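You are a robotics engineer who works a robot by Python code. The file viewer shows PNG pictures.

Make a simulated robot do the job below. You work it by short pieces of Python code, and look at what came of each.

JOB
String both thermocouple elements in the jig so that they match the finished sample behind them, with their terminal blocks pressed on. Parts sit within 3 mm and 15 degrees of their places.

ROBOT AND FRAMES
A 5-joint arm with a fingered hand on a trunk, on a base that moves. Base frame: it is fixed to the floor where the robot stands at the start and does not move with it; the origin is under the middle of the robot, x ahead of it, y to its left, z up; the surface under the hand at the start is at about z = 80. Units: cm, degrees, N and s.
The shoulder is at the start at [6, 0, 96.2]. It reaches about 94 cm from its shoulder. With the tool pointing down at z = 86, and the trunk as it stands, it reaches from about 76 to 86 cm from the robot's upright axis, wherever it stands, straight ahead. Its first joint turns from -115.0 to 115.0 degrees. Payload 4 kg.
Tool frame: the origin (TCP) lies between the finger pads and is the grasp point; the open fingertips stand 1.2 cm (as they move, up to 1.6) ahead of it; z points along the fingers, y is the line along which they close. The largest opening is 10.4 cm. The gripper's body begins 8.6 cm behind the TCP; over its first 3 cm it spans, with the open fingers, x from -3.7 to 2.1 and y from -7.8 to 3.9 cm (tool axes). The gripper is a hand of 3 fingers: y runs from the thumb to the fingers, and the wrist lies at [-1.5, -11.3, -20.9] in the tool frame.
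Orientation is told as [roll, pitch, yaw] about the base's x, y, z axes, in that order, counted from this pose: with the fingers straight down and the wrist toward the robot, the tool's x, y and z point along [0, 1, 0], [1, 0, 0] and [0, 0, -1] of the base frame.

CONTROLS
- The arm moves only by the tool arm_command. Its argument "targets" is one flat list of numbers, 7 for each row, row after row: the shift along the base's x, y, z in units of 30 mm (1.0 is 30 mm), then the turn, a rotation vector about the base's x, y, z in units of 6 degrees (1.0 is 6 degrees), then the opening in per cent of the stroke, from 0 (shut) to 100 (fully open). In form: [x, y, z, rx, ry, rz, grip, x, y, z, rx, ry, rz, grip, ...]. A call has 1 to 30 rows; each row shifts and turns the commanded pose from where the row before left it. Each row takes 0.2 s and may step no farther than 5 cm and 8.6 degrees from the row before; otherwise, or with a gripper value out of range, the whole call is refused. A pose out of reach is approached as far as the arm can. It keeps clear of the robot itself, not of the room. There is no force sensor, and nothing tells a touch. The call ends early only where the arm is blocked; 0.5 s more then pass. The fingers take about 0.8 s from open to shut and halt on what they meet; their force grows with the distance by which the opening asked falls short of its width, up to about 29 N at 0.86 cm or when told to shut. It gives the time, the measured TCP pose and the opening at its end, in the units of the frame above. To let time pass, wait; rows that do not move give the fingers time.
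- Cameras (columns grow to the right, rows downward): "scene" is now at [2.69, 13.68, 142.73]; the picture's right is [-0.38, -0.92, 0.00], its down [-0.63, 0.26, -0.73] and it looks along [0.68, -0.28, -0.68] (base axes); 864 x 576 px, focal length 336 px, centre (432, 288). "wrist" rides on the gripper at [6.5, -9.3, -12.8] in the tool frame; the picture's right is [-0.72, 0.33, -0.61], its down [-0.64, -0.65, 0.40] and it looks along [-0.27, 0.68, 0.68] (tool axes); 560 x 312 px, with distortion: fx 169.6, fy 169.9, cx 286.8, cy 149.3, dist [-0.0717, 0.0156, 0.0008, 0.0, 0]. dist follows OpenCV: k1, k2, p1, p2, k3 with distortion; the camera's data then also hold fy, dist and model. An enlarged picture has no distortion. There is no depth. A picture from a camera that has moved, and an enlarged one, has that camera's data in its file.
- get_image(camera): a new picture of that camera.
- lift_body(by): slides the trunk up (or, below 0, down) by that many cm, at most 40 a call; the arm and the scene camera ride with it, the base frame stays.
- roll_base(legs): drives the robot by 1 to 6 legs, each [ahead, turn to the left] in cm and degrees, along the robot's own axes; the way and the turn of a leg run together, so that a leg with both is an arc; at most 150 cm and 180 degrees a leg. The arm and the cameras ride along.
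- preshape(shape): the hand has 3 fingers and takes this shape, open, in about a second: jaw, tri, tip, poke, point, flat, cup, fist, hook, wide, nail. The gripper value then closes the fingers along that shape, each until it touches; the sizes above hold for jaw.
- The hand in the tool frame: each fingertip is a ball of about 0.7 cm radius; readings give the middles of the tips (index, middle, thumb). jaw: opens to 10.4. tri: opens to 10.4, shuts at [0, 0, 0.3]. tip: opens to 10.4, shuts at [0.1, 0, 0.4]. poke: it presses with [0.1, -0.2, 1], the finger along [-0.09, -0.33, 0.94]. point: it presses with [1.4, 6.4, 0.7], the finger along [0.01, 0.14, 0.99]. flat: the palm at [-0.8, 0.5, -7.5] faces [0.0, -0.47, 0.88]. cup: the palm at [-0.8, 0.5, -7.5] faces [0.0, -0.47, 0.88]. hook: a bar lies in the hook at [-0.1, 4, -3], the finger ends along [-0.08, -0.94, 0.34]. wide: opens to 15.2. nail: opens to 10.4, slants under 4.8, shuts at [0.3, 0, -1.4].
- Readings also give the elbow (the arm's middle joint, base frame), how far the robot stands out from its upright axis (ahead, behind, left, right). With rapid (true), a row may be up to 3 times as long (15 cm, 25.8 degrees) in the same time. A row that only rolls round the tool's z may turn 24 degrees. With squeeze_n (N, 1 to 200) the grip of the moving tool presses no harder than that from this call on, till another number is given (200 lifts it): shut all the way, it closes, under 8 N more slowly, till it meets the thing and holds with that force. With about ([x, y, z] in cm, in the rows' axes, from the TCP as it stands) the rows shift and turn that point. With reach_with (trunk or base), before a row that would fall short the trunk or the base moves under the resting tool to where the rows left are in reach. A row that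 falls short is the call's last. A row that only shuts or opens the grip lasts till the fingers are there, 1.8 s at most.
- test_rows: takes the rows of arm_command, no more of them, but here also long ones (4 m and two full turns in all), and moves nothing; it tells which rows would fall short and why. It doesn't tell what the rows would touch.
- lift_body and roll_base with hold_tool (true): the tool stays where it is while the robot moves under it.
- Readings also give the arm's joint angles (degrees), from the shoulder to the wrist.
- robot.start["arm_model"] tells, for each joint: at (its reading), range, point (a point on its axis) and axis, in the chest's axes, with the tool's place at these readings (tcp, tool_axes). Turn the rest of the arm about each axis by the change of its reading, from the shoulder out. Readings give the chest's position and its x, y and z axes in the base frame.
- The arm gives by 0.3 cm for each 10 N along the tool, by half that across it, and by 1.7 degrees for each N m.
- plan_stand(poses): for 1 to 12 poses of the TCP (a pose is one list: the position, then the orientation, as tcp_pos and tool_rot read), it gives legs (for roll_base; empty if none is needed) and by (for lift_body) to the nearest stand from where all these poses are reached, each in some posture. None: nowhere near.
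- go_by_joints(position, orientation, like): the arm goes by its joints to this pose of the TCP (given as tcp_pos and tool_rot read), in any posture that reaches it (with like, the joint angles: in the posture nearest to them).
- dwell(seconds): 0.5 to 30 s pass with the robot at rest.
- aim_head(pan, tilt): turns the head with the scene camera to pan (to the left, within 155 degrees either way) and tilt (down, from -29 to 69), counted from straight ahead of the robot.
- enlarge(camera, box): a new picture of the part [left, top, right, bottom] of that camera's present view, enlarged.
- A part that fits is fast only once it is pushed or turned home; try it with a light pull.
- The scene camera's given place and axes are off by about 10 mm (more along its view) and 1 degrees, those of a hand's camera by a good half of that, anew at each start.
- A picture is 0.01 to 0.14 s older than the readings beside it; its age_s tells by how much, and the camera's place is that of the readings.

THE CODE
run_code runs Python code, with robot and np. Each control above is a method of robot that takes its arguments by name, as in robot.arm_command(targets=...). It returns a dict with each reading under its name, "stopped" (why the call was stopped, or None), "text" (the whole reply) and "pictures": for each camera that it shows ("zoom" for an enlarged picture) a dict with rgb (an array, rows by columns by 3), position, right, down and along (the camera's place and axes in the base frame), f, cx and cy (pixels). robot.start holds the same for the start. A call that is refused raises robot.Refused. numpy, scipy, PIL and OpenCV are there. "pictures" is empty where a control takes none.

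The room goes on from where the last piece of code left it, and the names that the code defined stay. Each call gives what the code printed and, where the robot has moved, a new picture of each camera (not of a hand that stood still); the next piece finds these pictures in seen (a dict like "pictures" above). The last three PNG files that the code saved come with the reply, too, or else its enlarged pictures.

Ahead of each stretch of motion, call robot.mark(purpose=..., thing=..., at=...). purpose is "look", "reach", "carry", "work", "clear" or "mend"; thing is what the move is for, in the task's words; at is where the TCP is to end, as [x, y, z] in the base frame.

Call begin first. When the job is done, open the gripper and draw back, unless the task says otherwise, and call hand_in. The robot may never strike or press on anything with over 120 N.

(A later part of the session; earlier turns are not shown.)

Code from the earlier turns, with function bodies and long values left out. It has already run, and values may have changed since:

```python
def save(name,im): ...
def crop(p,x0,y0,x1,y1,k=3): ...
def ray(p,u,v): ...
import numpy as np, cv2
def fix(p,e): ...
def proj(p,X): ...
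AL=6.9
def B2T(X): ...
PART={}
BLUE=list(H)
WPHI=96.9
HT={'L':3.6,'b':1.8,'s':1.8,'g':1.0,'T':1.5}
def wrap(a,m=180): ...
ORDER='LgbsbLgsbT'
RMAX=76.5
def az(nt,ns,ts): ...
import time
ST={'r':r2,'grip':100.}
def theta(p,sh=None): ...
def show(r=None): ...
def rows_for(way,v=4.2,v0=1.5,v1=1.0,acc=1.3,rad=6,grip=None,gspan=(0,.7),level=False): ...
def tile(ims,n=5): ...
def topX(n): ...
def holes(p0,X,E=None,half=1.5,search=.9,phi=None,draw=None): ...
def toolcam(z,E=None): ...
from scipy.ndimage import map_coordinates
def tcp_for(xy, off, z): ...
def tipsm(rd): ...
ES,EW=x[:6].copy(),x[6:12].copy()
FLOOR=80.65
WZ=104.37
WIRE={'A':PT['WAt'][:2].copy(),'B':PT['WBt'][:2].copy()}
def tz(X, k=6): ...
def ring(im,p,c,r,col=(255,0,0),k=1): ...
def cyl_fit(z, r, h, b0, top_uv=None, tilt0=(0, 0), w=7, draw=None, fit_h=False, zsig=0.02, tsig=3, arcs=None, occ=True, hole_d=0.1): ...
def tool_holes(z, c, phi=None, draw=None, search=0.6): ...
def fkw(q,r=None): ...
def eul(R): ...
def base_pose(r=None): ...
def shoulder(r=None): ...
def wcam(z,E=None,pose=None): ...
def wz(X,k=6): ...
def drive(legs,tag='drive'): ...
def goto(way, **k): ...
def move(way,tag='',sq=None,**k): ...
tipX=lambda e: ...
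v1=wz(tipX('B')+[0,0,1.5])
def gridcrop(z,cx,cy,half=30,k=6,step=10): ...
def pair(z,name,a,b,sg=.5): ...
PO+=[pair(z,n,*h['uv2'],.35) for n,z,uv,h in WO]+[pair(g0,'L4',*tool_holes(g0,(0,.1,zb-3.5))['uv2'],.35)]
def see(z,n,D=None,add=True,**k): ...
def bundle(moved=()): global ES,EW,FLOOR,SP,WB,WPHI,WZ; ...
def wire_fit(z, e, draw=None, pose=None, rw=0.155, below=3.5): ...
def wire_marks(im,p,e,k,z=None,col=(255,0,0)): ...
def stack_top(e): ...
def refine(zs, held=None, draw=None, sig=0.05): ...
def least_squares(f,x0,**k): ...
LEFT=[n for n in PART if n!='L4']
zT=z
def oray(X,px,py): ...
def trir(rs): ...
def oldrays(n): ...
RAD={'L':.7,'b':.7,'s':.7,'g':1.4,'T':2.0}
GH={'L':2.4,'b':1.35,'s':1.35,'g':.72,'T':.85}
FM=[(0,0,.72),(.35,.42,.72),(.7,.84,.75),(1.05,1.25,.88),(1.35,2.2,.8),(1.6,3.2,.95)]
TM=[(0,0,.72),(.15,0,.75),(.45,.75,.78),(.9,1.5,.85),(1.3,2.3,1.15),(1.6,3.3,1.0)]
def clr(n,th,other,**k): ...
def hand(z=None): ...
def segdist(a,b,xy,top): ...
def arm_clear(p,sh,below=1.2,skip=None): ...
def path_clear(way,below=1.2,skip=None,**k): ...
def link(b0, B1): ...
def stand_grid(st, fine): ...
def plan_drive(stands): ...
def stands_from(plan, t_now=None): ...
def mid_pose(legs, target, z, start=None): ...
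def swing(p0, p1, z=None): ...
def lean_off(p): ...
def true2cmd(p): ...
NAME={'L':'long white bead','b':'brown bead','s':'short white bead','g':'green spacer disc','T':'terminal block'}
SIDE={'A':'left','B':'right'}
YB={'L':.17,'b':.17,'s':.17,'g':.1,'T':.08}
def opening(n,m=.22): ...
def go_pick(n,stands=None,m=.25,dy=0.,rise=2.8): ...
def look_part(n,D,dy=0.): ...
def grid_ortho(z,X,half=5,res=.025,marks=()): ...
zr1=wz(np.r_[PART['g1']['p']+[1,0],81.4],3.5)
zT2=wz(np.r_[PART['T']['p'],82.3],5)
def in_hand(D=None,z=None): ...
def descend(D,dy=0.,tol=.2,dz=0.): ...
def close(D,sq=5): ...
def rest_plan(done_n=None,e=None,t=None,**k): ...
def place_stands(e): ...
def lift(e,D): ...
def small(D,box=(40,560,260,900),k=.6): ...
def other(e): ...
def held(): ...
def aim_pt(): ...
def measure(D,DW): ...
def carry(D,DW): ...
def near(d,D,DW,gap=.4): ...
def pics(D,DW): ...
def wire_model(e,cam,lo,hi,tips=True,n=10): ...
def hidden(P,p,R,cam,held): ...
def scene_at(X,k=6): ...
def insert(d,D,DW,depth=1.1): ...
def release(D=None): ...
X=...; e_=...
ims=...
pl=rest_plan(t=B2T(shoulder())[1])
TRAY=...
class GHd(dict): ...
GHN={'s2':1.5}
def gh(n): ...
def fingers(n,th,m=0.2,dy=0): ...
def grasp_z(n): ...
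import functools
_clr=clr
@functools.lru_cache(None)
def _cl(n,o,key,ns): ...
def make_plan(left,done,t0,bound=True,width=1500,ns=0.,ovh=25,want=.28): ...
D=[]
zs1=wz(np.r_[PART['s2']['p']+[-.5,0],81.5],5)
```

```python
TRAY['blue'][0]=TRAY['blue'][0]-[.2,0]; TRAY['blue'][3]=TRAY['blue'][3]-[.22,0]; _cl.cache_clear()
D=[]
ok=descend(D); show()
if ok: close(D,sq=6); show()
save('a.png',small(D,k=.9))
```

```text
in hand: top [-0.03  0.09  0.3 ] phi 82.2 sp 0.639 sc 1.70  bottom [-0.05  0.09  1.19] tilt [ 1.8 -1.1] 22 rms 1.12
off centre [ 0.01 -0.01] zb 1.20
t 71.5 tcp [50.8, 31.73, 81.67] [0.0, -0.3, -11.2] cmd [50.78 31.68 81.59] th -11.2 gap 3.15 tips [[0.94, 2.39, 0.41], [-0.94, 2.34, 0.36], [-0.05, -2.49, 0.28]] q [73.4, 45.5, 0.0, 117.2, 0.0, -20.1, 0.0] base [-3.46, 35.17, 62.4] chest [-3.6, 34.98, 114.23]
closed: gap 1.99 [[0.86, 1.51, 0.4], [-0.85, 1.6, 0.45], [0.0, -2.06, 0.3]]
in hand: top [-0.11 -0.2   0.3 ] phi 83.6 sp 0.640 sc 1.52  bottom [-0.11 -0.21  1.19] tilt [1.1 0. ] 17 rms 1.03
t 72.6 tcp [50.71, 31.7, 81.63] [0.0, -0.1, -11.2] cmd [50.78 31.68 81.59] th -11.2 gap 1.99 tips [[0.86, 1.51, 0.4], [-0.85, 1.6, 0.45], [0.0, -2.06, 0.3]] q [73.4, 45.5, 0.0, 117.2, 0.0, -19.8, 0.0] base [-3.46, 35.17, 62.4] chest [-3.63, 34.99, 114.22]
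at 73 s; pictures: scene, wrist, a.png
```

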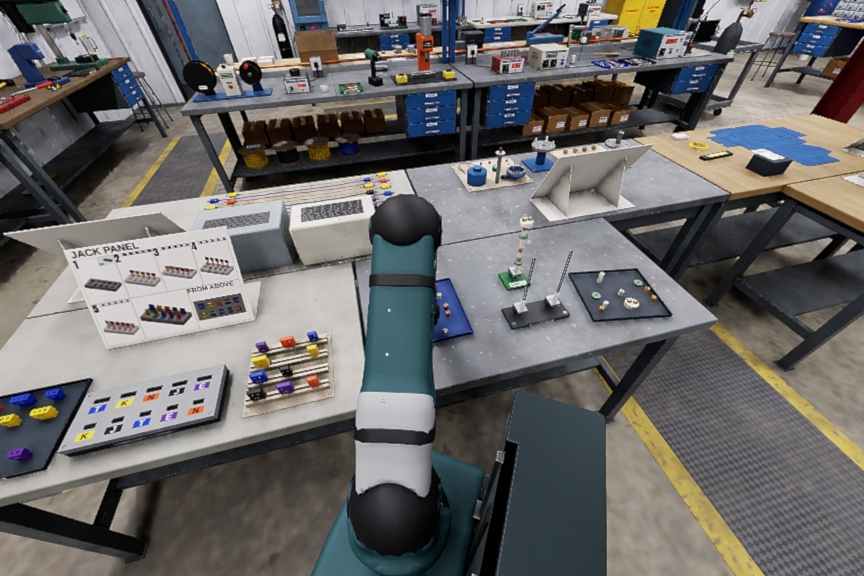

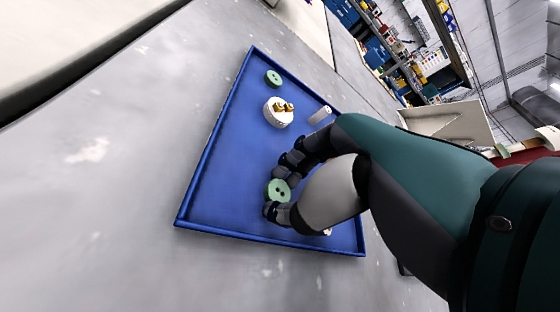

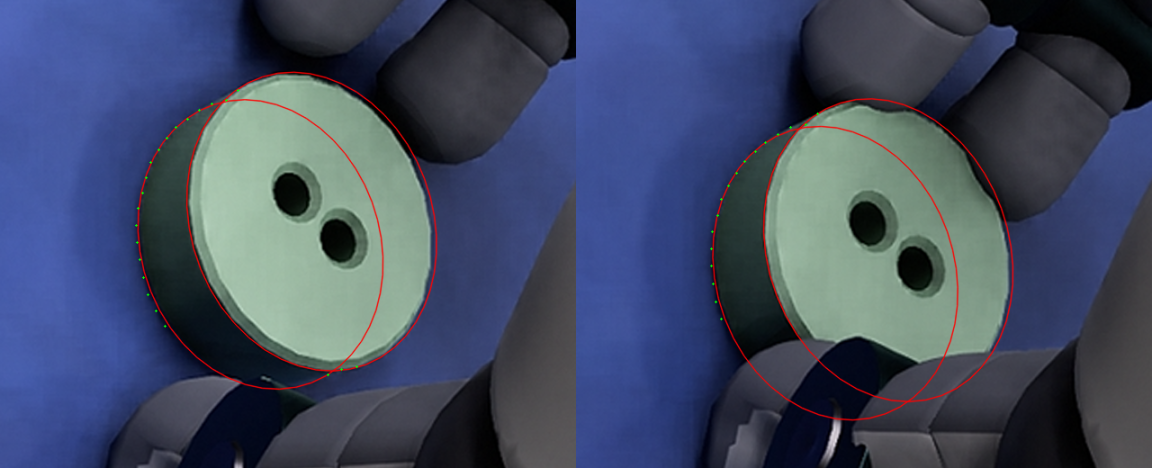

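```python
zg=tz([0,0,1.0]); h=tool_holes(zg,(-.1,-.2,.3))
for r_ in (1.35,1.375,1.4): print(r_,cyl_fit(zg,r_,1.05,(-.1,-.2,1.2),h['uv'],fit_h=True,tsig=.01))
def lift(e,D):
    n=ST['n']; ST['e']=e; c=ST['cmd'].copy(); zc=max(109.5,108.4+ST['zb']); th,sts,pl=place_stands(e); th0=theta(WIRE[e])
    if abs(th-th0)<2.5: mp=true2cmd(np.r_[WIRE[e],zc])
    else: legs=plan_drive(sts); _,mp,T,f=mid_pose(legs,WIRE[e],zc)
    robot.mark(purpose='carry',thing=NAME[n[0]]+' to the '+SIDE[e]+' wires',at=[*map(float,WIRE[e]),float(WZ+ST['zb'])])
    for zv in (c[2]+9,c[2]+14,c[2]+19,zc):
        via=np.r_[c[:2],zv]; way=[via]+swing(via,mp)+[mp]; cl=path_clear(way,below=ST['zb']+.1,rad=9)
        if cl>2.2: break
    print('via z',round(zv,1),'clear',round(cl,1)); assert cl>1.5
    move(way,v0=.7,acc=1.1,rad=9,tag='lift '+n); show(); return in_hand(D)[1]
D=[]; lift('A',D); save('a.png',small(D,k=.9))
```

```text
1.35 (array([-0.047, -0.267,  1.195, -0.   , -0.   ,  1.113]), 16, 1.0419137002888543)
1.375 (array([-0.067, -0.246,  1.198,  0.   , -0.   ,  1.078]), 17, 0.6923996010443646)
1.4 (array([-0.092, -0.222,  1.203,  0.   ,  0.   ,  1.041]), 17, 0.7047170026992925)
via z 90.6 clear 9.1
t 75.6 tcp [41.89, 9.73, 109.5] [0.2, -0.1, -37.6] cmd [ 41.91   9.72 109.6 ] th -37.4 gap 1.79 tips [[0.93, 1.6, 0.34], [-0.82, 1.73, 0.4], [0.02, -1.96, 0.34]] q [99.4, 9.9, 0.0, 113.6, 0.0, 19.4, 0.4] base [-3.46, 35.17, 62.4] chest [-3.58, 34.97, 114.22]
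in hand: top [-0.09 -0.11  0.3 ] phi 83.9 sp 0.640 sc 1.49  bottom [-0.12 -0.1   1.2 ] tilt [1.1 0.2] 17 rms 0.51
at 76 s; pictures: scene, wrist, a.png
```

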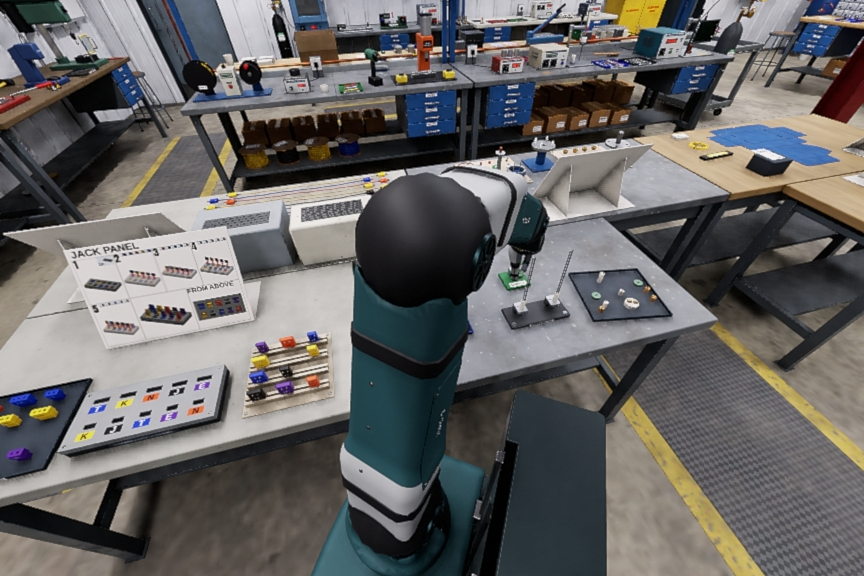

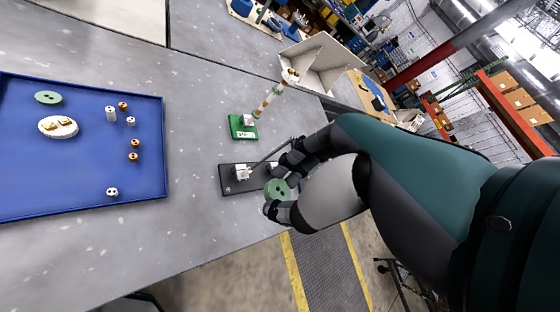

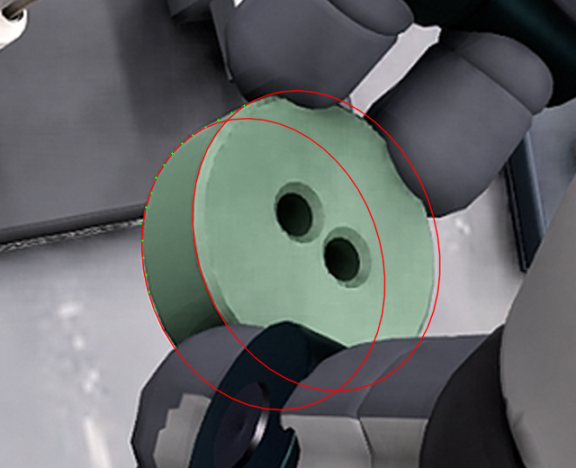

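```python
RAD['g']=1.375; HT['g']=1.06
D=[]
def update(n,D,wt=.5):
    h=see(wz(topX(n)),n,D,phi=PART[n]['phi'])
    if h['good']: PART[n].update(p=PART[n]['p']*(1-wt)+wt*h['c'][:2],phi=h['phi'])
for n in ('s2','b3','b2'): update(n,D)
zs1=wz(np.r_[PART['s2']['p']+[-.5,0],81.5],6); D.append(grid_ortho(zs1,np.r_[PART['s2']['p'],81.4],3,.025,[(PART['s2']['p'],.7)])); save('b.png',tile(D,4))
D=[];DW=[]
d,ye,good=carry(D,DW); pics(D,DW)
```

```text
s2 [48.671 25.616] d [ 0.02 -0.01] phi 86.7 (86.4) sp 0.640 sc 1.12 
b3 [55.619 23.496] d [-0.   -0.01] phi 10.4 (10.3) sp 0.641 sc 2.02 
b2 [58.653 23.565] d [-0.01 -0.02] phi 35.6 (35.6) sp 0.642 sc 1.96 
drive [[0.0, 18.3], [-53.7, 33.4]] 4.2 s aim [  3.1 -17.4 113.9] got [  2.68 -17.2  113.39] off [-0.09  0.27  0.03] lean 0.01
clear 9.7
t 80.8 tcp [51.56, 1.42, 108.2] [0.2, -0.1, 12.4] cmd [ 51.59   1.39 108.11] th 12.7 gap 1.89 tips [[0.83, 1.43, 0.37], [-0.89, 1.56, 0.39], [0.11, -1.93, 0.31]] q [100.7, 11.7, 0.0, 113.9, 0.0, 17.4, 0.3] base [2.74, -17.19, 113.3] chest [2.63, -17.2, 114.17]
in hand: top [-0.02 -0.2   0.24] phi 82.3 sp 0.636 sc 1.45  bottom [-0.05 -0.11  1.2 ] tilt [ 1.1 -4.9] 18 rms 0.72
refine shift [-0.074  0.085 -0.018] sd [0.02  0.012 0.036] n [(50, 13), (7, 0)] rms px 0.74
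wire in tool [-0.25 -0.04  3.45] gap 2.25 error (tool x,y) [-0.2   0.09] yaw err -2.1 hand tilt [ 0.2 -0. ] true-cmd [-0.09  0.13  0.05]
at 81 s; pictures: scene, wrist, b.png, a.png
```

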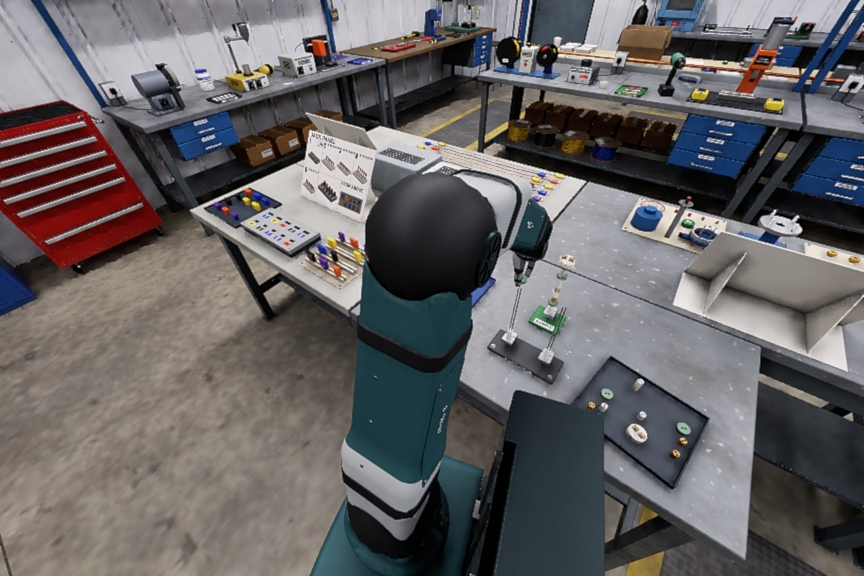

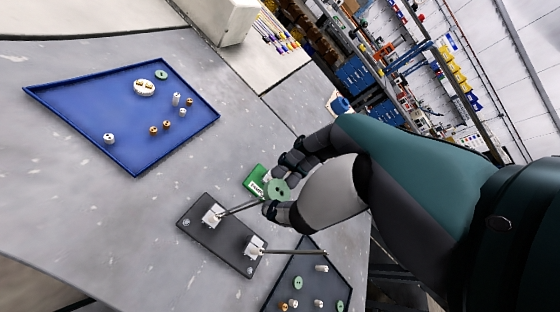

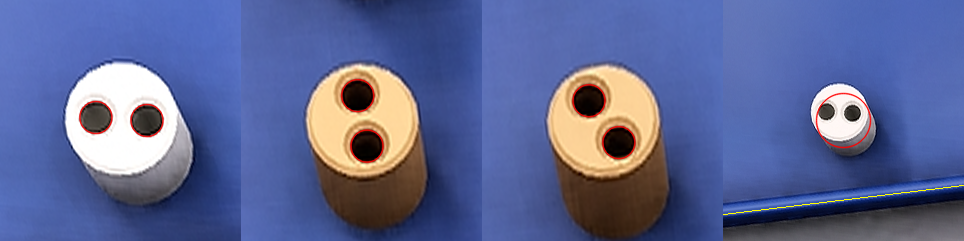

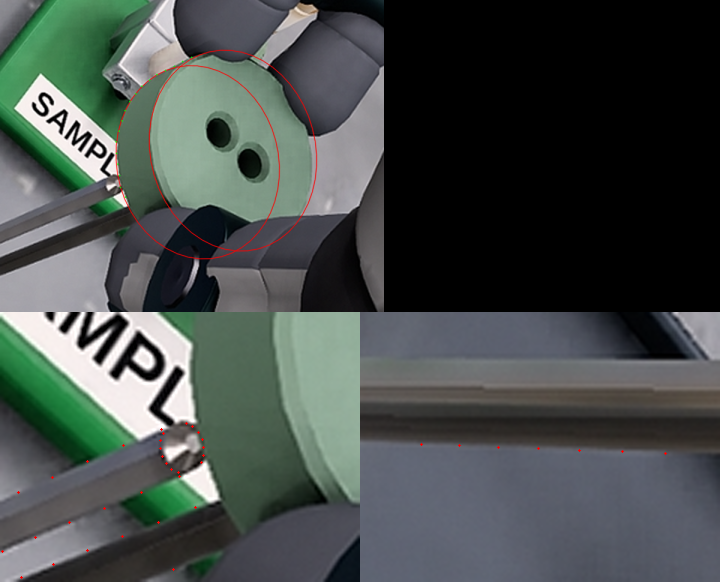

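```python
def rim_fit(z,r,c0,n0=(0,0),draw=None,w=6,hole_uv=None,hd=.1,zsig=.3):
    # outer edge of a top face (radius r) in the tool frame; gives centre and the lean of its axis
    p=toolcam(z); g=cv2.GaussianBlur(z['rgb'].astype(np.float32),(0,0),.9); A=np.radians(np.arange(0,360,5.)); tips=tipsm(z['rd'])
    def axis(x): a=np.array([np.radians(x[3]),np.radians(x[4]),-1.]); return a/np.linalg.norm(a)
    def model(x,da=0):
        ax=axis(x); e1=np.cross([0,1.,0],ax); e1/=np.linalg.norm(e1); e2=np.cross(ax,e1); return x[:3]+r*(np.cos(A+da)[:,None]*e1+np.sin(A+da)[:,None]*e2)
    x=np.r_[c0,n0].astype(float)
    for ww in (w,4,2.5):
        P=model(x); uv=proj(p,P); t=proj(p,model(x,.01))-uv; N=np.c_[t[:,1],-t[:,0]]; N/=np.linalg.norm(N,axis=1)[:,None]
        dd=P-p['position']; L=np.linalg.norm(dd,axis=1); dd/=L[:,None]; ok=np.ones(len(P),bool)
        for c,rr in ((tips[2]+[0,0,.1],.9),(tips[2]+[0,-.6,-1],1.05),(tips[2]+[0,-1.3,-2.2],1.4),(tips[2]+[0,-1.9,-3.8],1.5),(np.array([0,-3.7,-5.5]),2.0)):
            v=c-p['position']; ok&=~((np.linalg.norm(np.cross(dd,v),axis=1)<rr)&(dd@v<L))
        for i in (0,1): ok&=np.linalg.norm(P-tips[i],axis=1)>.85
        ss=np.arange(-ww,ww+.01,.1); Q=uv[:,None]+ss[None,:,None]*N[:,None]
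        pr=np.stack([map_coordinates(g[...,c],[Q[...,1]-.5,Q[...,0]-.5],order=3,mode='nearest') for c in range(3)],-1)
        G=np.linalg.norm(np.gradient(pr,axis=1),axis=2)*10; i=G.argmax(1); E=Q[np.arange(len(P)),i]; ok&=(G.max(1)>4)&(i>0)&(i<len(ss)-1)
        def f(y):
            o=list(((proj(p,model(y))-E)*N).sum(1)[ok]/1.)+[(y[2]-c0[2])/zsig,y[3]/8,y[4]/8]
            if hole_uv is not None: o+=list((proj(p,y[:3]-hd*axis(y))-hole_uv)/.7)
            return o
        so=least_squares(f,x,loss='soft_l1'); x=so.x
    if draw is not None:
        im=crop(z,0,0,560,312,2); cv2.polylines(im,[np.round((proj(p,model(x))*2-.5)*8).astype(np.int32)],True,(255,0,0),1,cv2.LINE_AA,3)
        for e in E[ok]: cv2.circle(im,(int(e[0]*2),int(e[1]*2)),1,(255,255,0),-1)
        draw.append(im)
    return x,int(ok.sum()),float(np.sqrt(np.mean(so.fun[:ok.sum()]**2)))
D=[]
for z in (zg,ST['last'][0]):
    h=tool_holes(z,(-.05,-.15,.24)); print(h['c'],h['sp'],rim_fit(z,1.375,h['c']-[0,0,.02],draw=D,hole_uv=h['uv'],hd=.02))
save('a.png',small(D,k=1.))
```

```text
[-0.078 -0.233  0.24 ] 0.6376199883602583 (array([-0.034, -0.291,  0.141,  0.217,  0.875]), 34, 0.5002844032858227)
[-0.024 -0.195  0.24 ] 0.6362253021773601 (array([ 0.055, -0.301,  0.067, -0.625,  1.178]), 31, 0.7057842646236852)
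at 81 s; pictures: a.png
```

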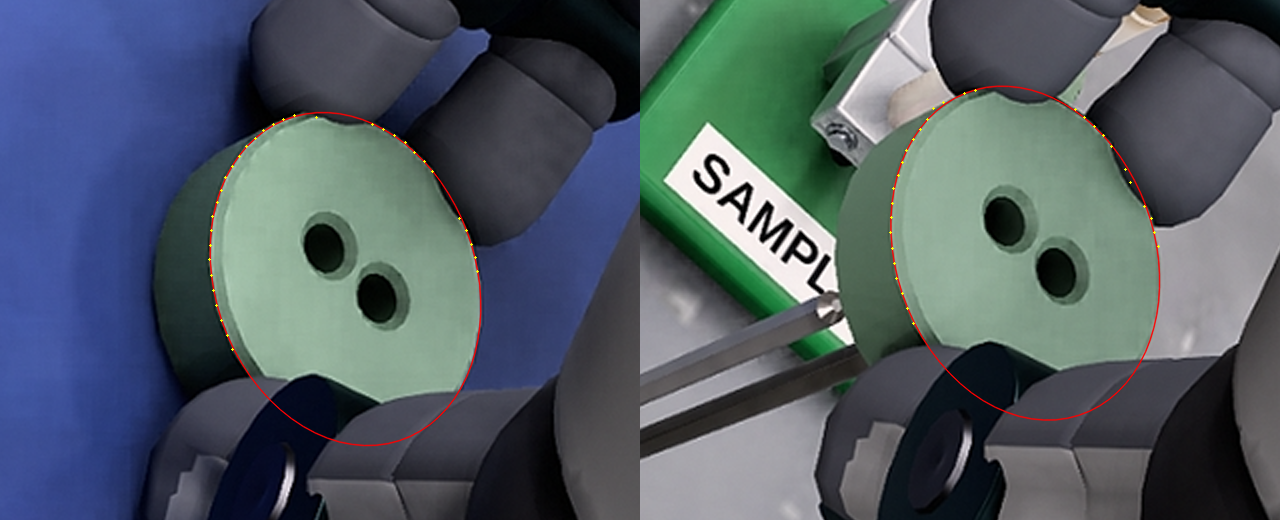

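```python
TSIG={'L':2.5,'b':1.5,'s':1.5,'g':.2,'T':.2}
def in_hand(D=None,z=None):
    n=ST['n']; zb=ST['zb']; k=n[0]; z=z or tz([0,0,zb-HT[k]/2+.3]); h=tool_holes(z,(0,0.05,zb-HT[k]+.1),phi=ST.get('phit'),search=.5)
    good=abs(h['sp']-SP)<.03 and h['score']>.2
    if k=='g':
        x,cnt,rms=rim_fit(z,RAD[k],h['c']-[0,0,.02],draw=D,hole_uv=h['uv'],hd=.02,zsig=.03); ti=x[3:5]*(np.linalg.norm(x[3:5])>2); x=np.r_[h['c'][:2]-np.radians(ti)*(HT[k]-.1),zb,x[3:5]]
    else: x,cnt,rms=cyl_fit(z,RAD[k],HT[k],(h['c'][0],h['c'][1],zb) if good else (0,.1,zb),h['uv'] if good else None,draw=D,tsig=TSIG[k])
    if good: ST['phit']=h['phi']
    ST['top']=h['c']; ST['bot']=x[:3]; ST['tilt']=x[3:5]
    print('in hand: top',h['c'].round(2),'phi %.1f sp %.3f sc %.2f'%(h['phi'],h['sp'],h['score']),'' if good else 'BORES NOT FOUND','bottom',x[:3].round(2),'tilt',x[3:5].round(1),cnt,'rms %.2f'%rms)
    return z,good
D=[];DW=[]; d,ye,good=measure(D,DW); d,ye,good=near(d,D,DW)
def scene_check(DW):
    e=ST['e']; sv=scene_at(tipX(e)); c=proj(fix(sv,ES),tipX(e)); x0,y0=int(c[0]-60),int(c[1]-55); im=crop(sv,x0,y0,x0+120,y0+90,3).copy(); q=fix(sv,ES); q['cx']-=x0; q['cy']-=y0
    z,p,R=ST['last']; wire_marks(im,q,e,3); ring(im,q,p+R@ST['bot'],RAD[ST['n'][0]],(0,255,0),3); DW.append(im)
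scene_check(DW); pics(D[1:],DW[2:])
```

```text
in hand: top [-0.02 -0.2   0.24] phi 82.3 sp 0.636 sc 1.45  bottom [-0.02 -0.2   1.2 ] tilt [0.  0.2] 26 rms 0.40
refine shift [-0.078  0.087 -0.029] sd [0.02  0.013 0.037] n [(45, 8), (7, 0)] rms px 0.55
wire in tool [-0.26 -0.04  3.44] gap 2.24 error (tool x,y) [-0.23  0.16] yaw err -2.1 hand tilt [ 0.2 -0. ] true-cmd [-0.1   0.13  0.04]
in hand: top [-0.04 -0.17  0.24] phi 83.0 sp 0.636 sc 1.44  bottom [-0.04 -0.17  1.2 ] tilt [-0.2  0.7] 29 rms 0.58
refine shift [-0.07   0.021  0.   ] sd [0.03  0.018 0.05 ] n [(25, 0), (4, 0)] rms px 0.56
wire in tool [-0.04 -0.19  1.62] gap 0.42 error (tool x,y) [-0.   -0.02] yaw err -1.4 hand tilt [ 0.1 -0. ] true-cmd [-0.1   0.16  0.06]
at 82 s; pictures: scene, wrist, a.png
```

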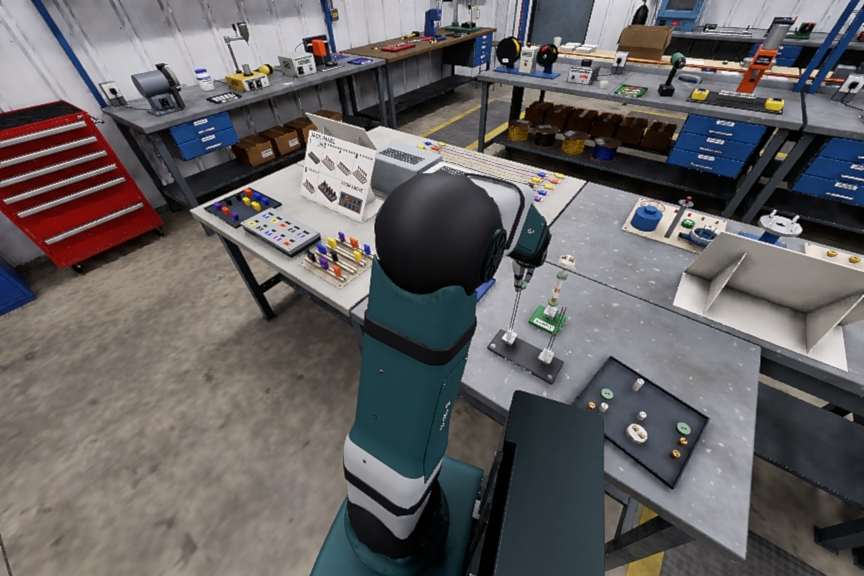

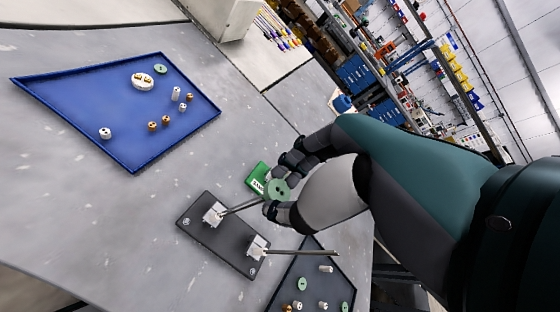

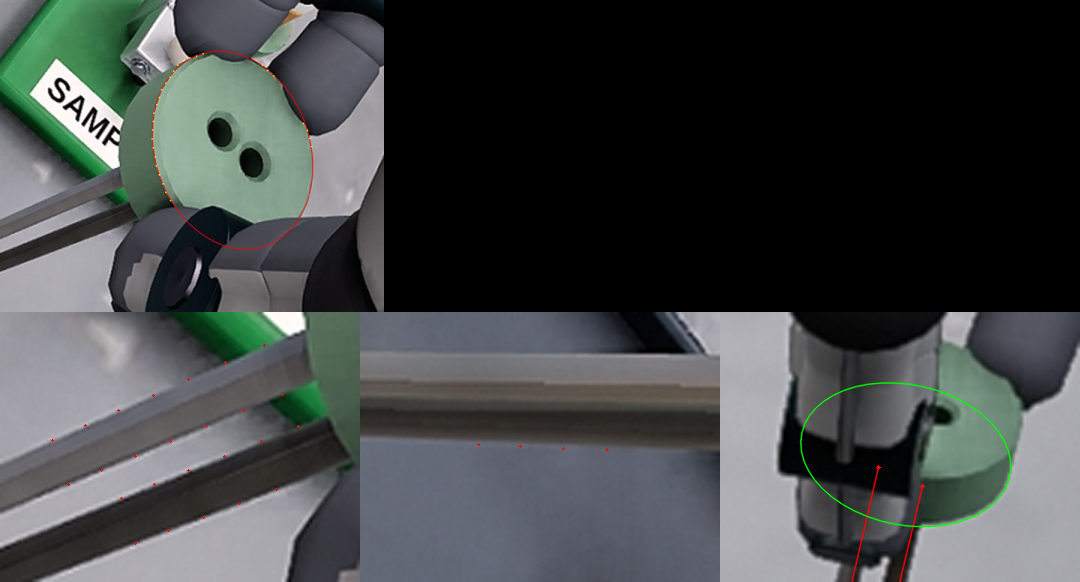

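```python
D=[];DW=[]
if insert(d,D,DW,depth=.8): DW.append(release()[20:290,100:460])
pics(D,DW[-1:])
PLAN=rest_plan(t=B2T(shoulder())[1])
for p_ in PLAN[:5]: print('  ',*p_)
```

```text
in hand: top [-0.06 -0.17  0.24] phi 84.1 sp 0.644 sc 1.28  bottom [-0.06 -0.17  1.2 ] tilt [1.  0.4] 29 rms 0.45
refine shift [0.008 0.018 0.   ] sd [0.045 0.023 0.05 ] n [(17, 0)] rms px 0.15
wire in tool [-0.04 -0.22  0.49] gap -0.71 error (tool x,y) [ 0.02 -0.06] yaw err -0.3 hand tilt [ 0.1 -0.1] true-cmd [-0.06  0.17  0.15]
depth 0.71 slip 0.02
stacks {'A': ['L1', 'g2'], 'B': ['L4']}
   b1 A -12.0 22.7 46.3 -46.7 0.37
   s2 A 77.0 -49.9 34.8 -39.7 0.16
   b2 A 60.0 -37.2 -29.1 24.1 0.29
   g4 B -20.0 -15.5 21.7 -38.3 0.3
   L2 A 57.0 -30.2 -56.2 44.4 1.03
at 84 s; pictures: scene, wrist, a.png
```

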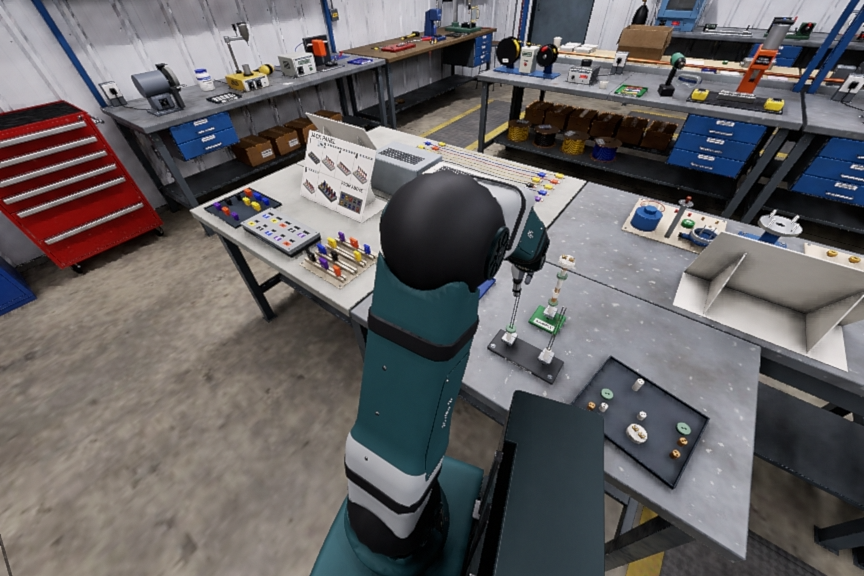

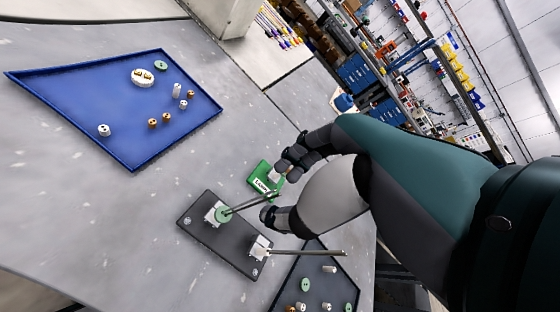

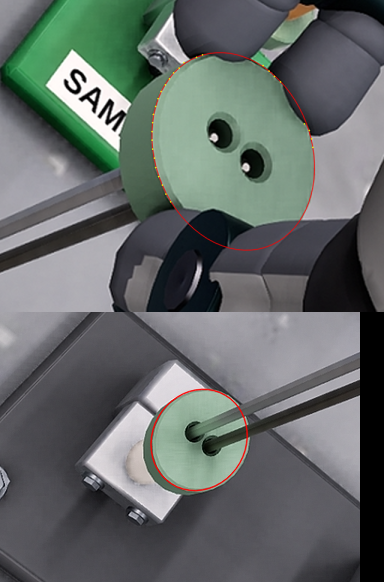

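```python
def room(n,th=None,m=.22,dy=0.):
    th=theta(PART[n]['p']) if th is None else th
    return {o:round(float(_clr(n,th,o,m=m,dy=dy)),2) for o in ['rim']+[k for k in LEFT if k!=n] if _clr(n,th,o,m=m,dy=dy)<1.}
def go_pick(n,stands=None,m=.25,dy=0.):
    ST['n']=n; g=opening(n,m); thing=NAME[n[0]]; zs=FLOOR+HT[n[0]]+3.9+(1 if n[0]=='T' else 0); c=ST['cmd'].copy(); up=np.r_[c[:2],110.]; pre=[up]; at=[*map(float,PART[n]['p']),float(grasp_z(n))]
    if stands:
        legs=plan_drive(stands); _,mp,T,f=mid_pose(legs,PART[n]['p'],110.,up)
        way=[up] if np.linalg.norm((mp-up)[:2])<4 else [up]+swing(up,mp)+[mp]
        robot.mark(purpose='clear',thing='draw the hand up from the wires',at=[float(a) for a in way[-1]])
        move(way,grip=g if len(way)>1 else None,gspan=(.5,1),rad=4,v0=1.2,acc=1.,tag='off')
        robot.mark(purpose='reach',thing=thing,at=at); drive(legs); pre=[]
    else: robot.mark(purpose='reach',thing=thing,at=at)
    tg=true2cmd(tcp_for(PART[n]['p'],(-.04,YB[n[0]]-dy),zs)); p0=pre[-1] if pre else ST['cmd']
    for zv in (zs+6,zs+10,zs+14,zs+18,p0[2],p0[2]+2):
        via=np.r_[tg[:2],zv]; way=pre+swing(p0,via)+[via,tg]; rows,Q=rows_for(way,rad=9,acc=1.); sh=shoulder()
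        cl=min(arm_clear(q,sh,skip=ST['e'] if pre and np.linalg.norm((q-c)[:2])<.3 else None) for q in np.vstack([Q,(Q[1:]+Q[:-1])/2]))
        if cl>1.8: break
    print('via z',round(zv,1),'clear',round(cl,1)); assert cl>.8
    move(way,grip=g,gspan=(.35,.8),rad=9,v1=.8,acc=1.,tag='over '+n); show(); print('room',room(n,m=m,dy=dy))
print(theta(PART['b1']['p'])-AL,np.linalg.norm(PART['b1']['p']-shoulder()[:2]),room('b1'))
go_pick('b1',None,m=.22)
D=[]; look_part('b1',D)
for n in ('L2','s1'): update(n,D)
save('a.png',tile(D,5))
```

```text
21.830913845223485 77.21139078109606 {'L2': 0.91, 's1': 0.35}
via z 112.0 clear 2.6
t 87.9 tcp [67.04, 26.82, 86.22] [0.2, -0.2, 28.6] cmd [67.1  26.69 86.2 ] th 28.9 gap 1.57 tips [[0.91, 1.41, 0.39], [-0.95, 1.5, 0.4], [0.03, -1.63, 0.33]] q [84.6, 70.5, 0.0, 50.2, 0.0, 22.3, 0.3] base [2.74, -17.19, 113.3] chest [2.65, -17.19, 114.17]
room {'L2': 0.91, 's1': 0.35}
b1 [67.305 26.711] d [ 0.04 -0.02] phi 166.2 (166.3) sp 0.641 sc 1.30 
part in tool [-0.19  0.16  3.97] hand [67.07 26.79 86.17] [ 0.1 -0.1 28.6]
L2 [64.408 28.084] d [ 0.05 -0.02] phi 22.2 (22.3) sp 0.642 sc 1.19 
s1 [63.95  24.845] d [ 0.05 -0.01] phi 149.9 (150.0) sp 0.645 sc 1.07
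at 88 s; pictures: scene, wrist, a.png
```

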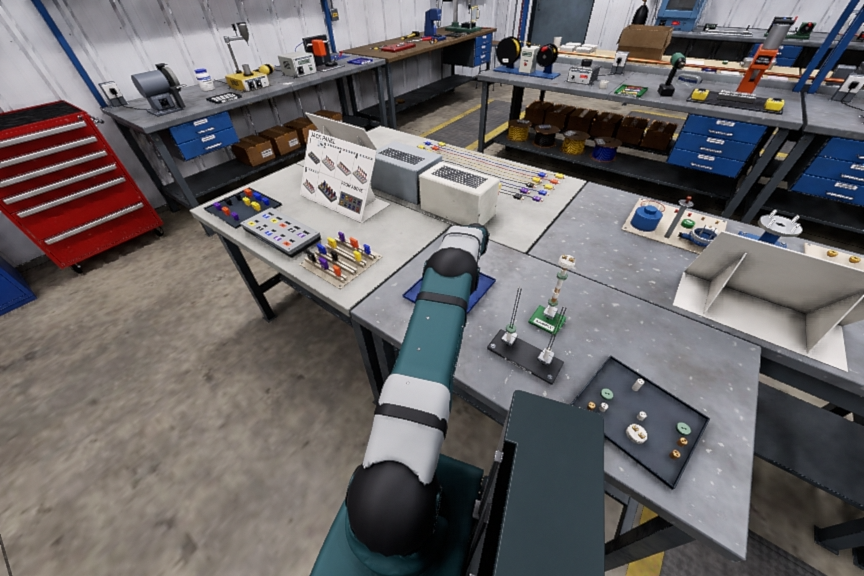

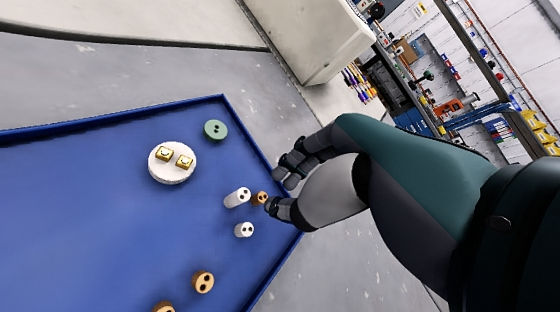

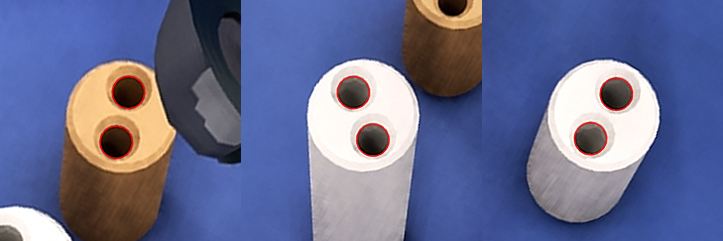

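```python
D=[]
if descend(D) and close(D): lift('A',D)
save('a.png',small(D))
```

```text
in hand: top [0.   0.16 0.02] phi 137.3 sp 0.640 sc 1.10  bottom [0.01 0.17 1.8 ] tilt [-0.3 -0.1] 13 rms 0.39
off centre [ 0.04 -0.01] zb 1.80
closed: gap 0.63 [[0.93, 0.93, 0.42], [-0.86, 1.0, 0.33], [-0.04, -1.13, 0.25]]
in hand: top [-0.06  0.16  0.02] phi 136.2 sp 0.627 sc 0.67  bottom [-0.1  -0.09  1.8 ] tilt [1.  8.7] 13 rms 1.42
via z 91.2 clear 5.9
t 93.0 tcp [71.83, 6.69, 110.19] [0.2, -0.1, 12.9] cmd [ 71.99   6.64 110.2 ] th 13.2 gap 0.43 tips [[0.87, 0.86, 0.37], [-0.96, 0.89, 0.38], [-0.04, -1.13, 0.25]] q [100.2, 46.3, 0.0, 55.9, 0.0, 40.7, 0.4] base [2.74, -17.19, 113.3] chest [2.64, -17.2, 114.17]
in hand: top [-0.05  0.12  0.02] phi 137.6 sp 0.646 sc 0.15 BORES NOT FOUND bottom [-0.    0.11  1.8 ] tilt [-2.2 -1.1] 18 rms 0.42
at 93 s; pictures: scene, wrist, a.png
```

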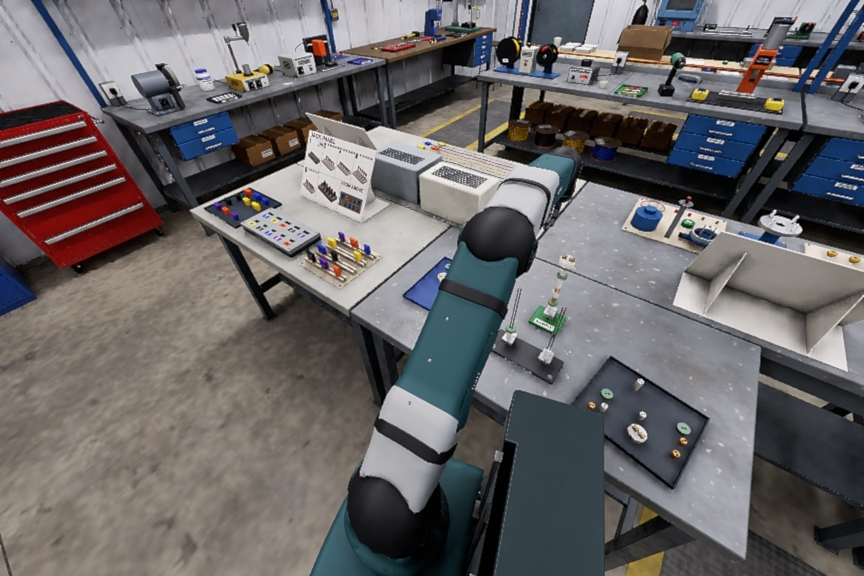

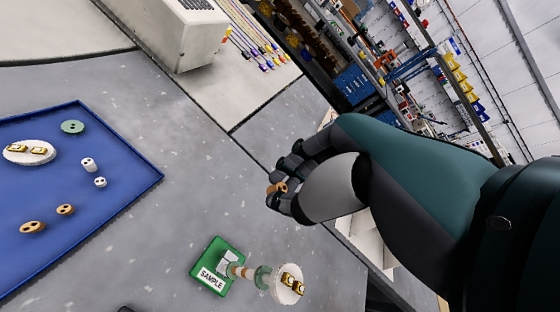

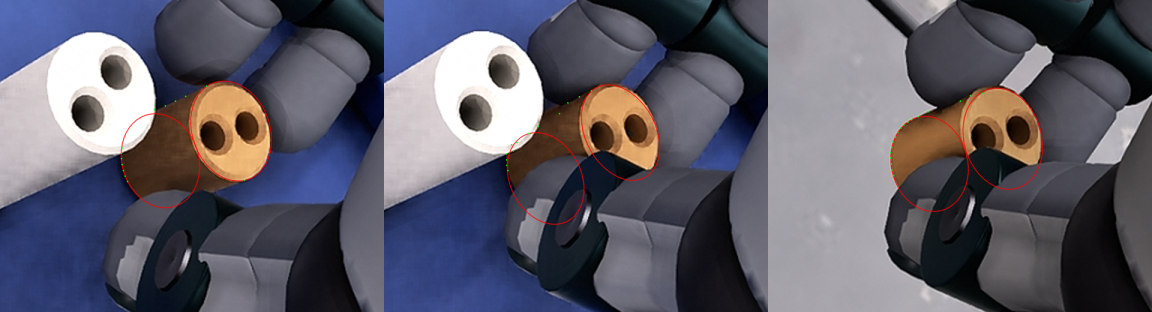

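```python
zq=tz([0,0,ST['zb']-HT['b']/2+.3]); tcq=toolcam(zq)
pts=[(884,300),(886,245),(891,210),(904,185),(925,170),(948,163),(958,163),(971,149),(985,151),(1025,169),(1050,167),(1110,167),(1110,310)]
THUMB=[]
for u,v in pts:
    o,d=ray(tcq,130+(u-768)/1.2,20+v/1.2); THUMB.append(o+d*(.7-o[0])/d[0])
THUMB=np.array(THUMB); THY=-1.12
def thumb_mask(z,grow=1):
    ty=.6*z['rd']['fingertips'][2][1]+.4*tipsm(z['rd'])[2][1]; P=THUMB+np.c_[0*THUMB[:,0],(ty-THY)*np.clip(1+THUMB[:,2]*.08,.6,1),0*THUMB[:,0]]
    m=np.zeros((312,560),np.uint8); cv2.fillPoly(m,[np.round(proj(toolcam(z),P)).astype(np.int32)],1); return cv2.dilate(m,np.ones((2*grow+1,2*grow+1),np.uint8))>0
def bead_fit(z,k,zb,c0,phi0,draw=None,tsig=2.,t0=(0,0)):
    p=toolcam(z); r,h=RAD[k],HT[k]; rgb=cv2.GaussianBlur(z['rgb'].astype(np.float32),(0,0),.8); lum=rgb.max(2); TMk=thumb_mask(z); tips=tipsm(z['rd']); A=np.radians(np.arange(0,360,15.)); cam=p['position']
    def model(x):
        ax=np.array([np.radians(x[3]),np.radians(x[4]),-1.]); ax/=np.linalg.norm(ax); hc=np.array([x[0],x[1],zb-h+.1]); top=hc+.1*ax; bot=top-h*ax
        e1=cam-top; e1-=ax*(e1@ax); Dd=np.linalg.norm(e1); e1/=Dd; e2=np.cross(ax,e1); a0=np.arccos(r/Dd); u=np.array([np.sin(np.radians(x[2])),np.cos(np.radians(x[2])),0]); u-=ax*(u@ax)
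        def arc(c,rr,a): n=np.cos(a)[:,None]*e1+np.sin(a)[:,None]*e2; return c+rr*n,-np.sin(a)[:,None]*e1+np.cos(a)[:,None]*e2,n
        S=[arc(hc+SP/2*u,.2,A),arc(hc-SP/2*u,.2,A),arc(top-.075*ax,r,np.radians(np.linspace(100,260,20))),arc(bot+.05*ax,r,np.linspace(-.95*a0,.95*a0,22))]
        for a in(-a0,a0):
            uu=np.linspace(.15,h-.15,max(4,int(h*4)))[:,None]; n=np.cos(a)*e1+np.sin(a)*e2; S.append((bot+ax*uu+r*n,ax+0*uu,n+0*uu))
        return [np.vstack([q[i] for q in S]) for i in range(3)]+[np.concatenate([np.full(len(q[0]),j) for j,q in enumerate(S)]),bot,hc]
    def free(uv): q=np.clip(np.round(uv-.5).astype(int),0,[559,311]); return ~TMk[q[:,1],q[:,0]]
    def val(I,uv): return map_coordinates(I,uv.T[::-1]-.5,order=1)
    # coarse search on the bores
    best=(-1e9,); L=np.log(lum+15)
    for ph in phi0+np.arange(-16,17,4):
        P,T,N,I,_,_=model(np.r_[c0[:2],ph,0,0]); m=I<2; Pi,Po=P[m]-.06*N[m],P[m]+.06*N[m]
        for dx in np.arange(-.3,.31,.03):
            for dy in np.arange(-.4,.41,.03):
                ui,uo=proj(p,Pi+[dx,dy,0]),proj(p,Po+[dx,dy,0]); f=free(ui)&free(uo); sc=np.clip(val(L,uo)-val(L,ui),-.5,.5)[f].sum()
                if sc>best[0]: best=(sc,np.r_[c0[0]+dx,c0[1]+dy,ph,t0])
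    x=best[1]
    for wh,wb in ((3,7),(2.5,4),(2,2.5)):
        P,T,N,I,_,_=model(x); uv=proj(p,P); t=proj(p,P+.01*T)-uv; n2=np.c_[t[:,1],-t[:,0]]; n2/=np.linalg.norm(n2,axis=1)[:,None]; n2*=np.sign(((proj(p,P+.01*N)-uv)*n2).sum(1))[:,None]
        ss=np.arange(-1,1.001,.025); W=np.where(I<3,wh,wb)[:,None]; Q=uv[:,None]+(ss*W)[...,None]*n2[:,None]
        pr=np.stack([map_coordinates(rgb[...,c],[Q[...,1]-.5,Q[...,0]-.5],order=3,mode='nearest') for c in range(3)],-1); Gv=np.gradient(pr,axis=1)/(W[...,None]*.025)
        G=np.where((I<2)[:,None],Gv.mean(2)*1.7,np.linalg.norm(Gv,axis=2)); i=G.argmax(1); E=Q[np.arange(len(P)),i]
        ok=(G.max(1)>7)&(i>0)&(i<len(ss)-1)&free(uv+2*n2)&free(uv-2*n2)
        for j in (0,1): ok&=~((I>=2)&(np.linalg.norm(P-tips[j],axis=1)<.78))
        sg=np.array([.8,.8,1.5,1.3,1.3,1.3])[I]
        so=least_squares(lambda y:np.r_[(((proj(p,model(y)[0])-E)*n2).sum(1)/sg)[ok],(y[3:]-t0)/tsig,(y[2]-phi0)/20],x,loss='cauchy'); x=so.x
    P,T,N,I,bot,hc=model(x); e=((proj(p,P)-E)*n2).sum(1); inl=ok&(np.abs(e)<1.2); cnt=[int((inl&(I==j)).sum()) for j in range(6)]
    if draw is not None:
        im=crop(z,0,0,560,312,2); cs,_=cv2.findContours(TMk.astype(np.uint8),0,1); cv2.polylines(im,[c*2 for c in cs],True,(0,160,255),1)
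        for q,g in zip(proj(p,P)*2,inl): cv2.circle(im,(int(q[0]),int(q[1])),2 if g else 1,(0,255,0) if g else (255,0,0),-1)
        draw.append(im)
    return hc,x[2]%180,bot,x[3:],cnt
def in_hand(D=None,z=None):
    n=ST['n']; zb=ST['zb']; k=n[0]; z=z or tz([0,0,zb-HT[k]/2+.3])
    if k=='g':
        h=tool_holes(z,(0,0.05,zb-HT[k]+.1),phi=ST.get('phit'),search=.5); good=abs(h['sp']-SP)<.03 and h['score']>.2; top,phi=h['c'],h['phi']
        x,cnt,rms=rim_fit(z,RAD[k],h['c']-[0,0,.02],draw=D,hole_uv=h['uv'],hd=.02,zsig=.03); ti=x[3:5]; bot=np.r_[top[:2]-np.radians(ti)*(np.linalg.norm(ti)>2)*(HT[k]-.1),zb]
    else:
        top,phi,bot,ti,cnt=bead_fit(z,k,zb,(-.04,.12),ST['phit'],D,tsig=TSIG[k]); good=cnt[0]+cnt[1]>=20
    if good: ST['phit']=phi
    ST['top']=top; ST['bot']=bot; ST['tilt']=ti
    print('in hand: top',top.round(2),'phi %.1f'%phi,'' if good else 'BORES NOT FOUND','bottom',bot.round(2),'tilt',ti.round(1),cnt)
    return z,good
D=[]; t_=time.time(); in_hand(D,zq); print(time.time()-t_); print(bead_fit(v1,'L',2.849,(0,.12),43,D)); save('a.png',small(D,k=1))
```

```text
in hand: top [-0.03  0.13  0.02] phi 134.4  bottom [-0.01  0.12  1.8 ] tilt [-0.7  0.4] [17, 24, 6, 13, 3, 0]
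0.5241053104400635
(array([-0.012,  0.242, -0.811]), np.float64(41.5248756949141), array([0.012, 0.106, 2.846]), array([-0.379,  2.138]), [24, 24, 17, 18, 11, 0])
at 93 s; pictures: a.png
```

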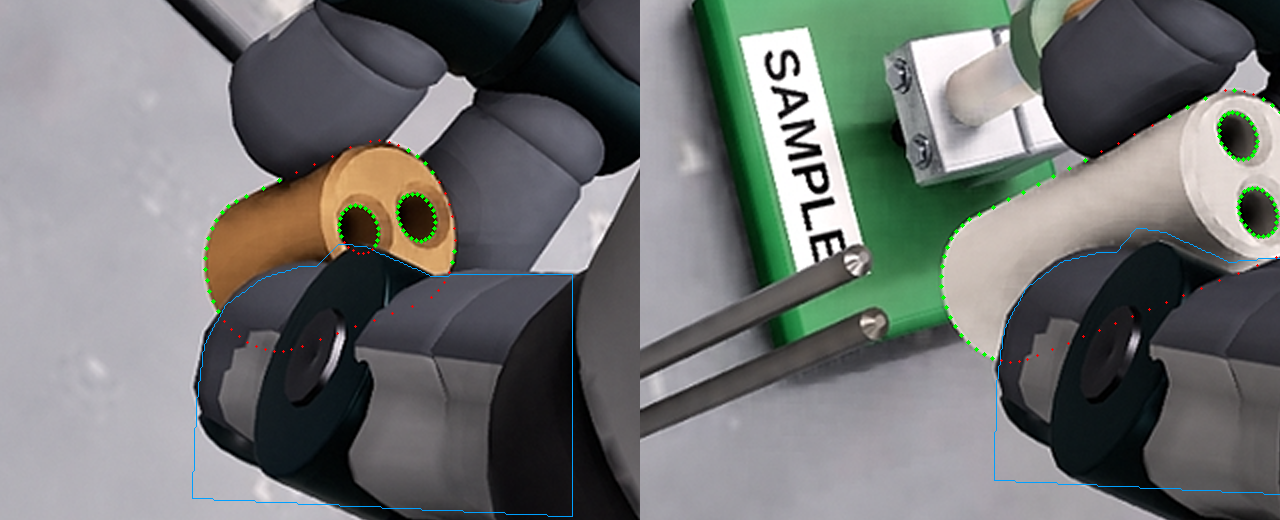

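```python
def approach(D,DW):
    d,ye,good=carry(D,DW)
    if not good or abs(ye)>6.5 or np.linalg.norm(d[:2])>.9: return None
    d,ye,good=near(d,D,DW)
    if good and np.linalg.norm(d[:2])>.13:
        print('trim'); move([ST['cmd']+np.r_[.7*d[:2],max(d[2]+.33,-.1)]],tag='trim'); d,ye,good=measure(D,DW)
    return d if good and np.linalg.norm(d[:2])<=.13 and abs(ye)<6.5 else None
D=[];DW=[]
d=approach(D,DW); scene_check(DW); pics(D,DW)
```

```text
drive [[59.3, -19.5], [0.0, -31.0]] 4.9 s aim [-11.2  40.1  62.9] got [-11.35  39.87  62.66] off [ 0.1   0.06 -0.09] lean 0.01
clear 7.7
t 99.0 tcp [51.46, 1.52, 107.78] [0.3, -0.1, -37.6] cmd [ 51.42   1.35 107.91] th -37.2 gap 0.38 tips [[0.87, 0.86, 0.37], [-0.96, 0.89, 0.38], [-0.04, -1.13, 0.25]] q [100.0, 47.6, 0.0, 57.4, 0.0, 37.9, 0.5] base [-11.45, 39.84, 62.5] chest [-11.25, 39.87, 114.13]
in hand: top [-0.03  0.14  0.02] phi 135.3  bottom [-0.03  0.1   1.8 ] tilt [0.1 1. ] [17, 24, 6, 11, 3, 0]
refine shift [ 0.     0.011 -0.006] sd [0.013 0.03  0.043] n [(22, 5)] rms px 0.75
wire in tool [-0.2   0.22  3.05] gap 1.25 error (tool x,y) [-0.17  0.11] yaw err 0.8 hand tilt [ 0.3 -0.1] true-cmd [ 0.03  0.21 -0.15]
in hand: top [-0.03  0.14  0.02] phi 135.3  bottom [-0.03  0.1   1.8 ] tilt [0.1 1.1] [17, 24, 6, 12, 3, 0]
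refine shift [ 0.009  0.005 -0.002] sd [0.012 0.029 0.042] n [(25, 8)] rms px 0.52
wire in tool [0.05 0.01 2.3 ] gap 0.50 error (tool x,y) [ 0.08 -0.09] yaw err 0.8 hand tilt [ 0.2 -0.1] true-cmd [ 0.05  0.09 -0.04]
at 100 s; pictures: scene, wrist, a.png
```

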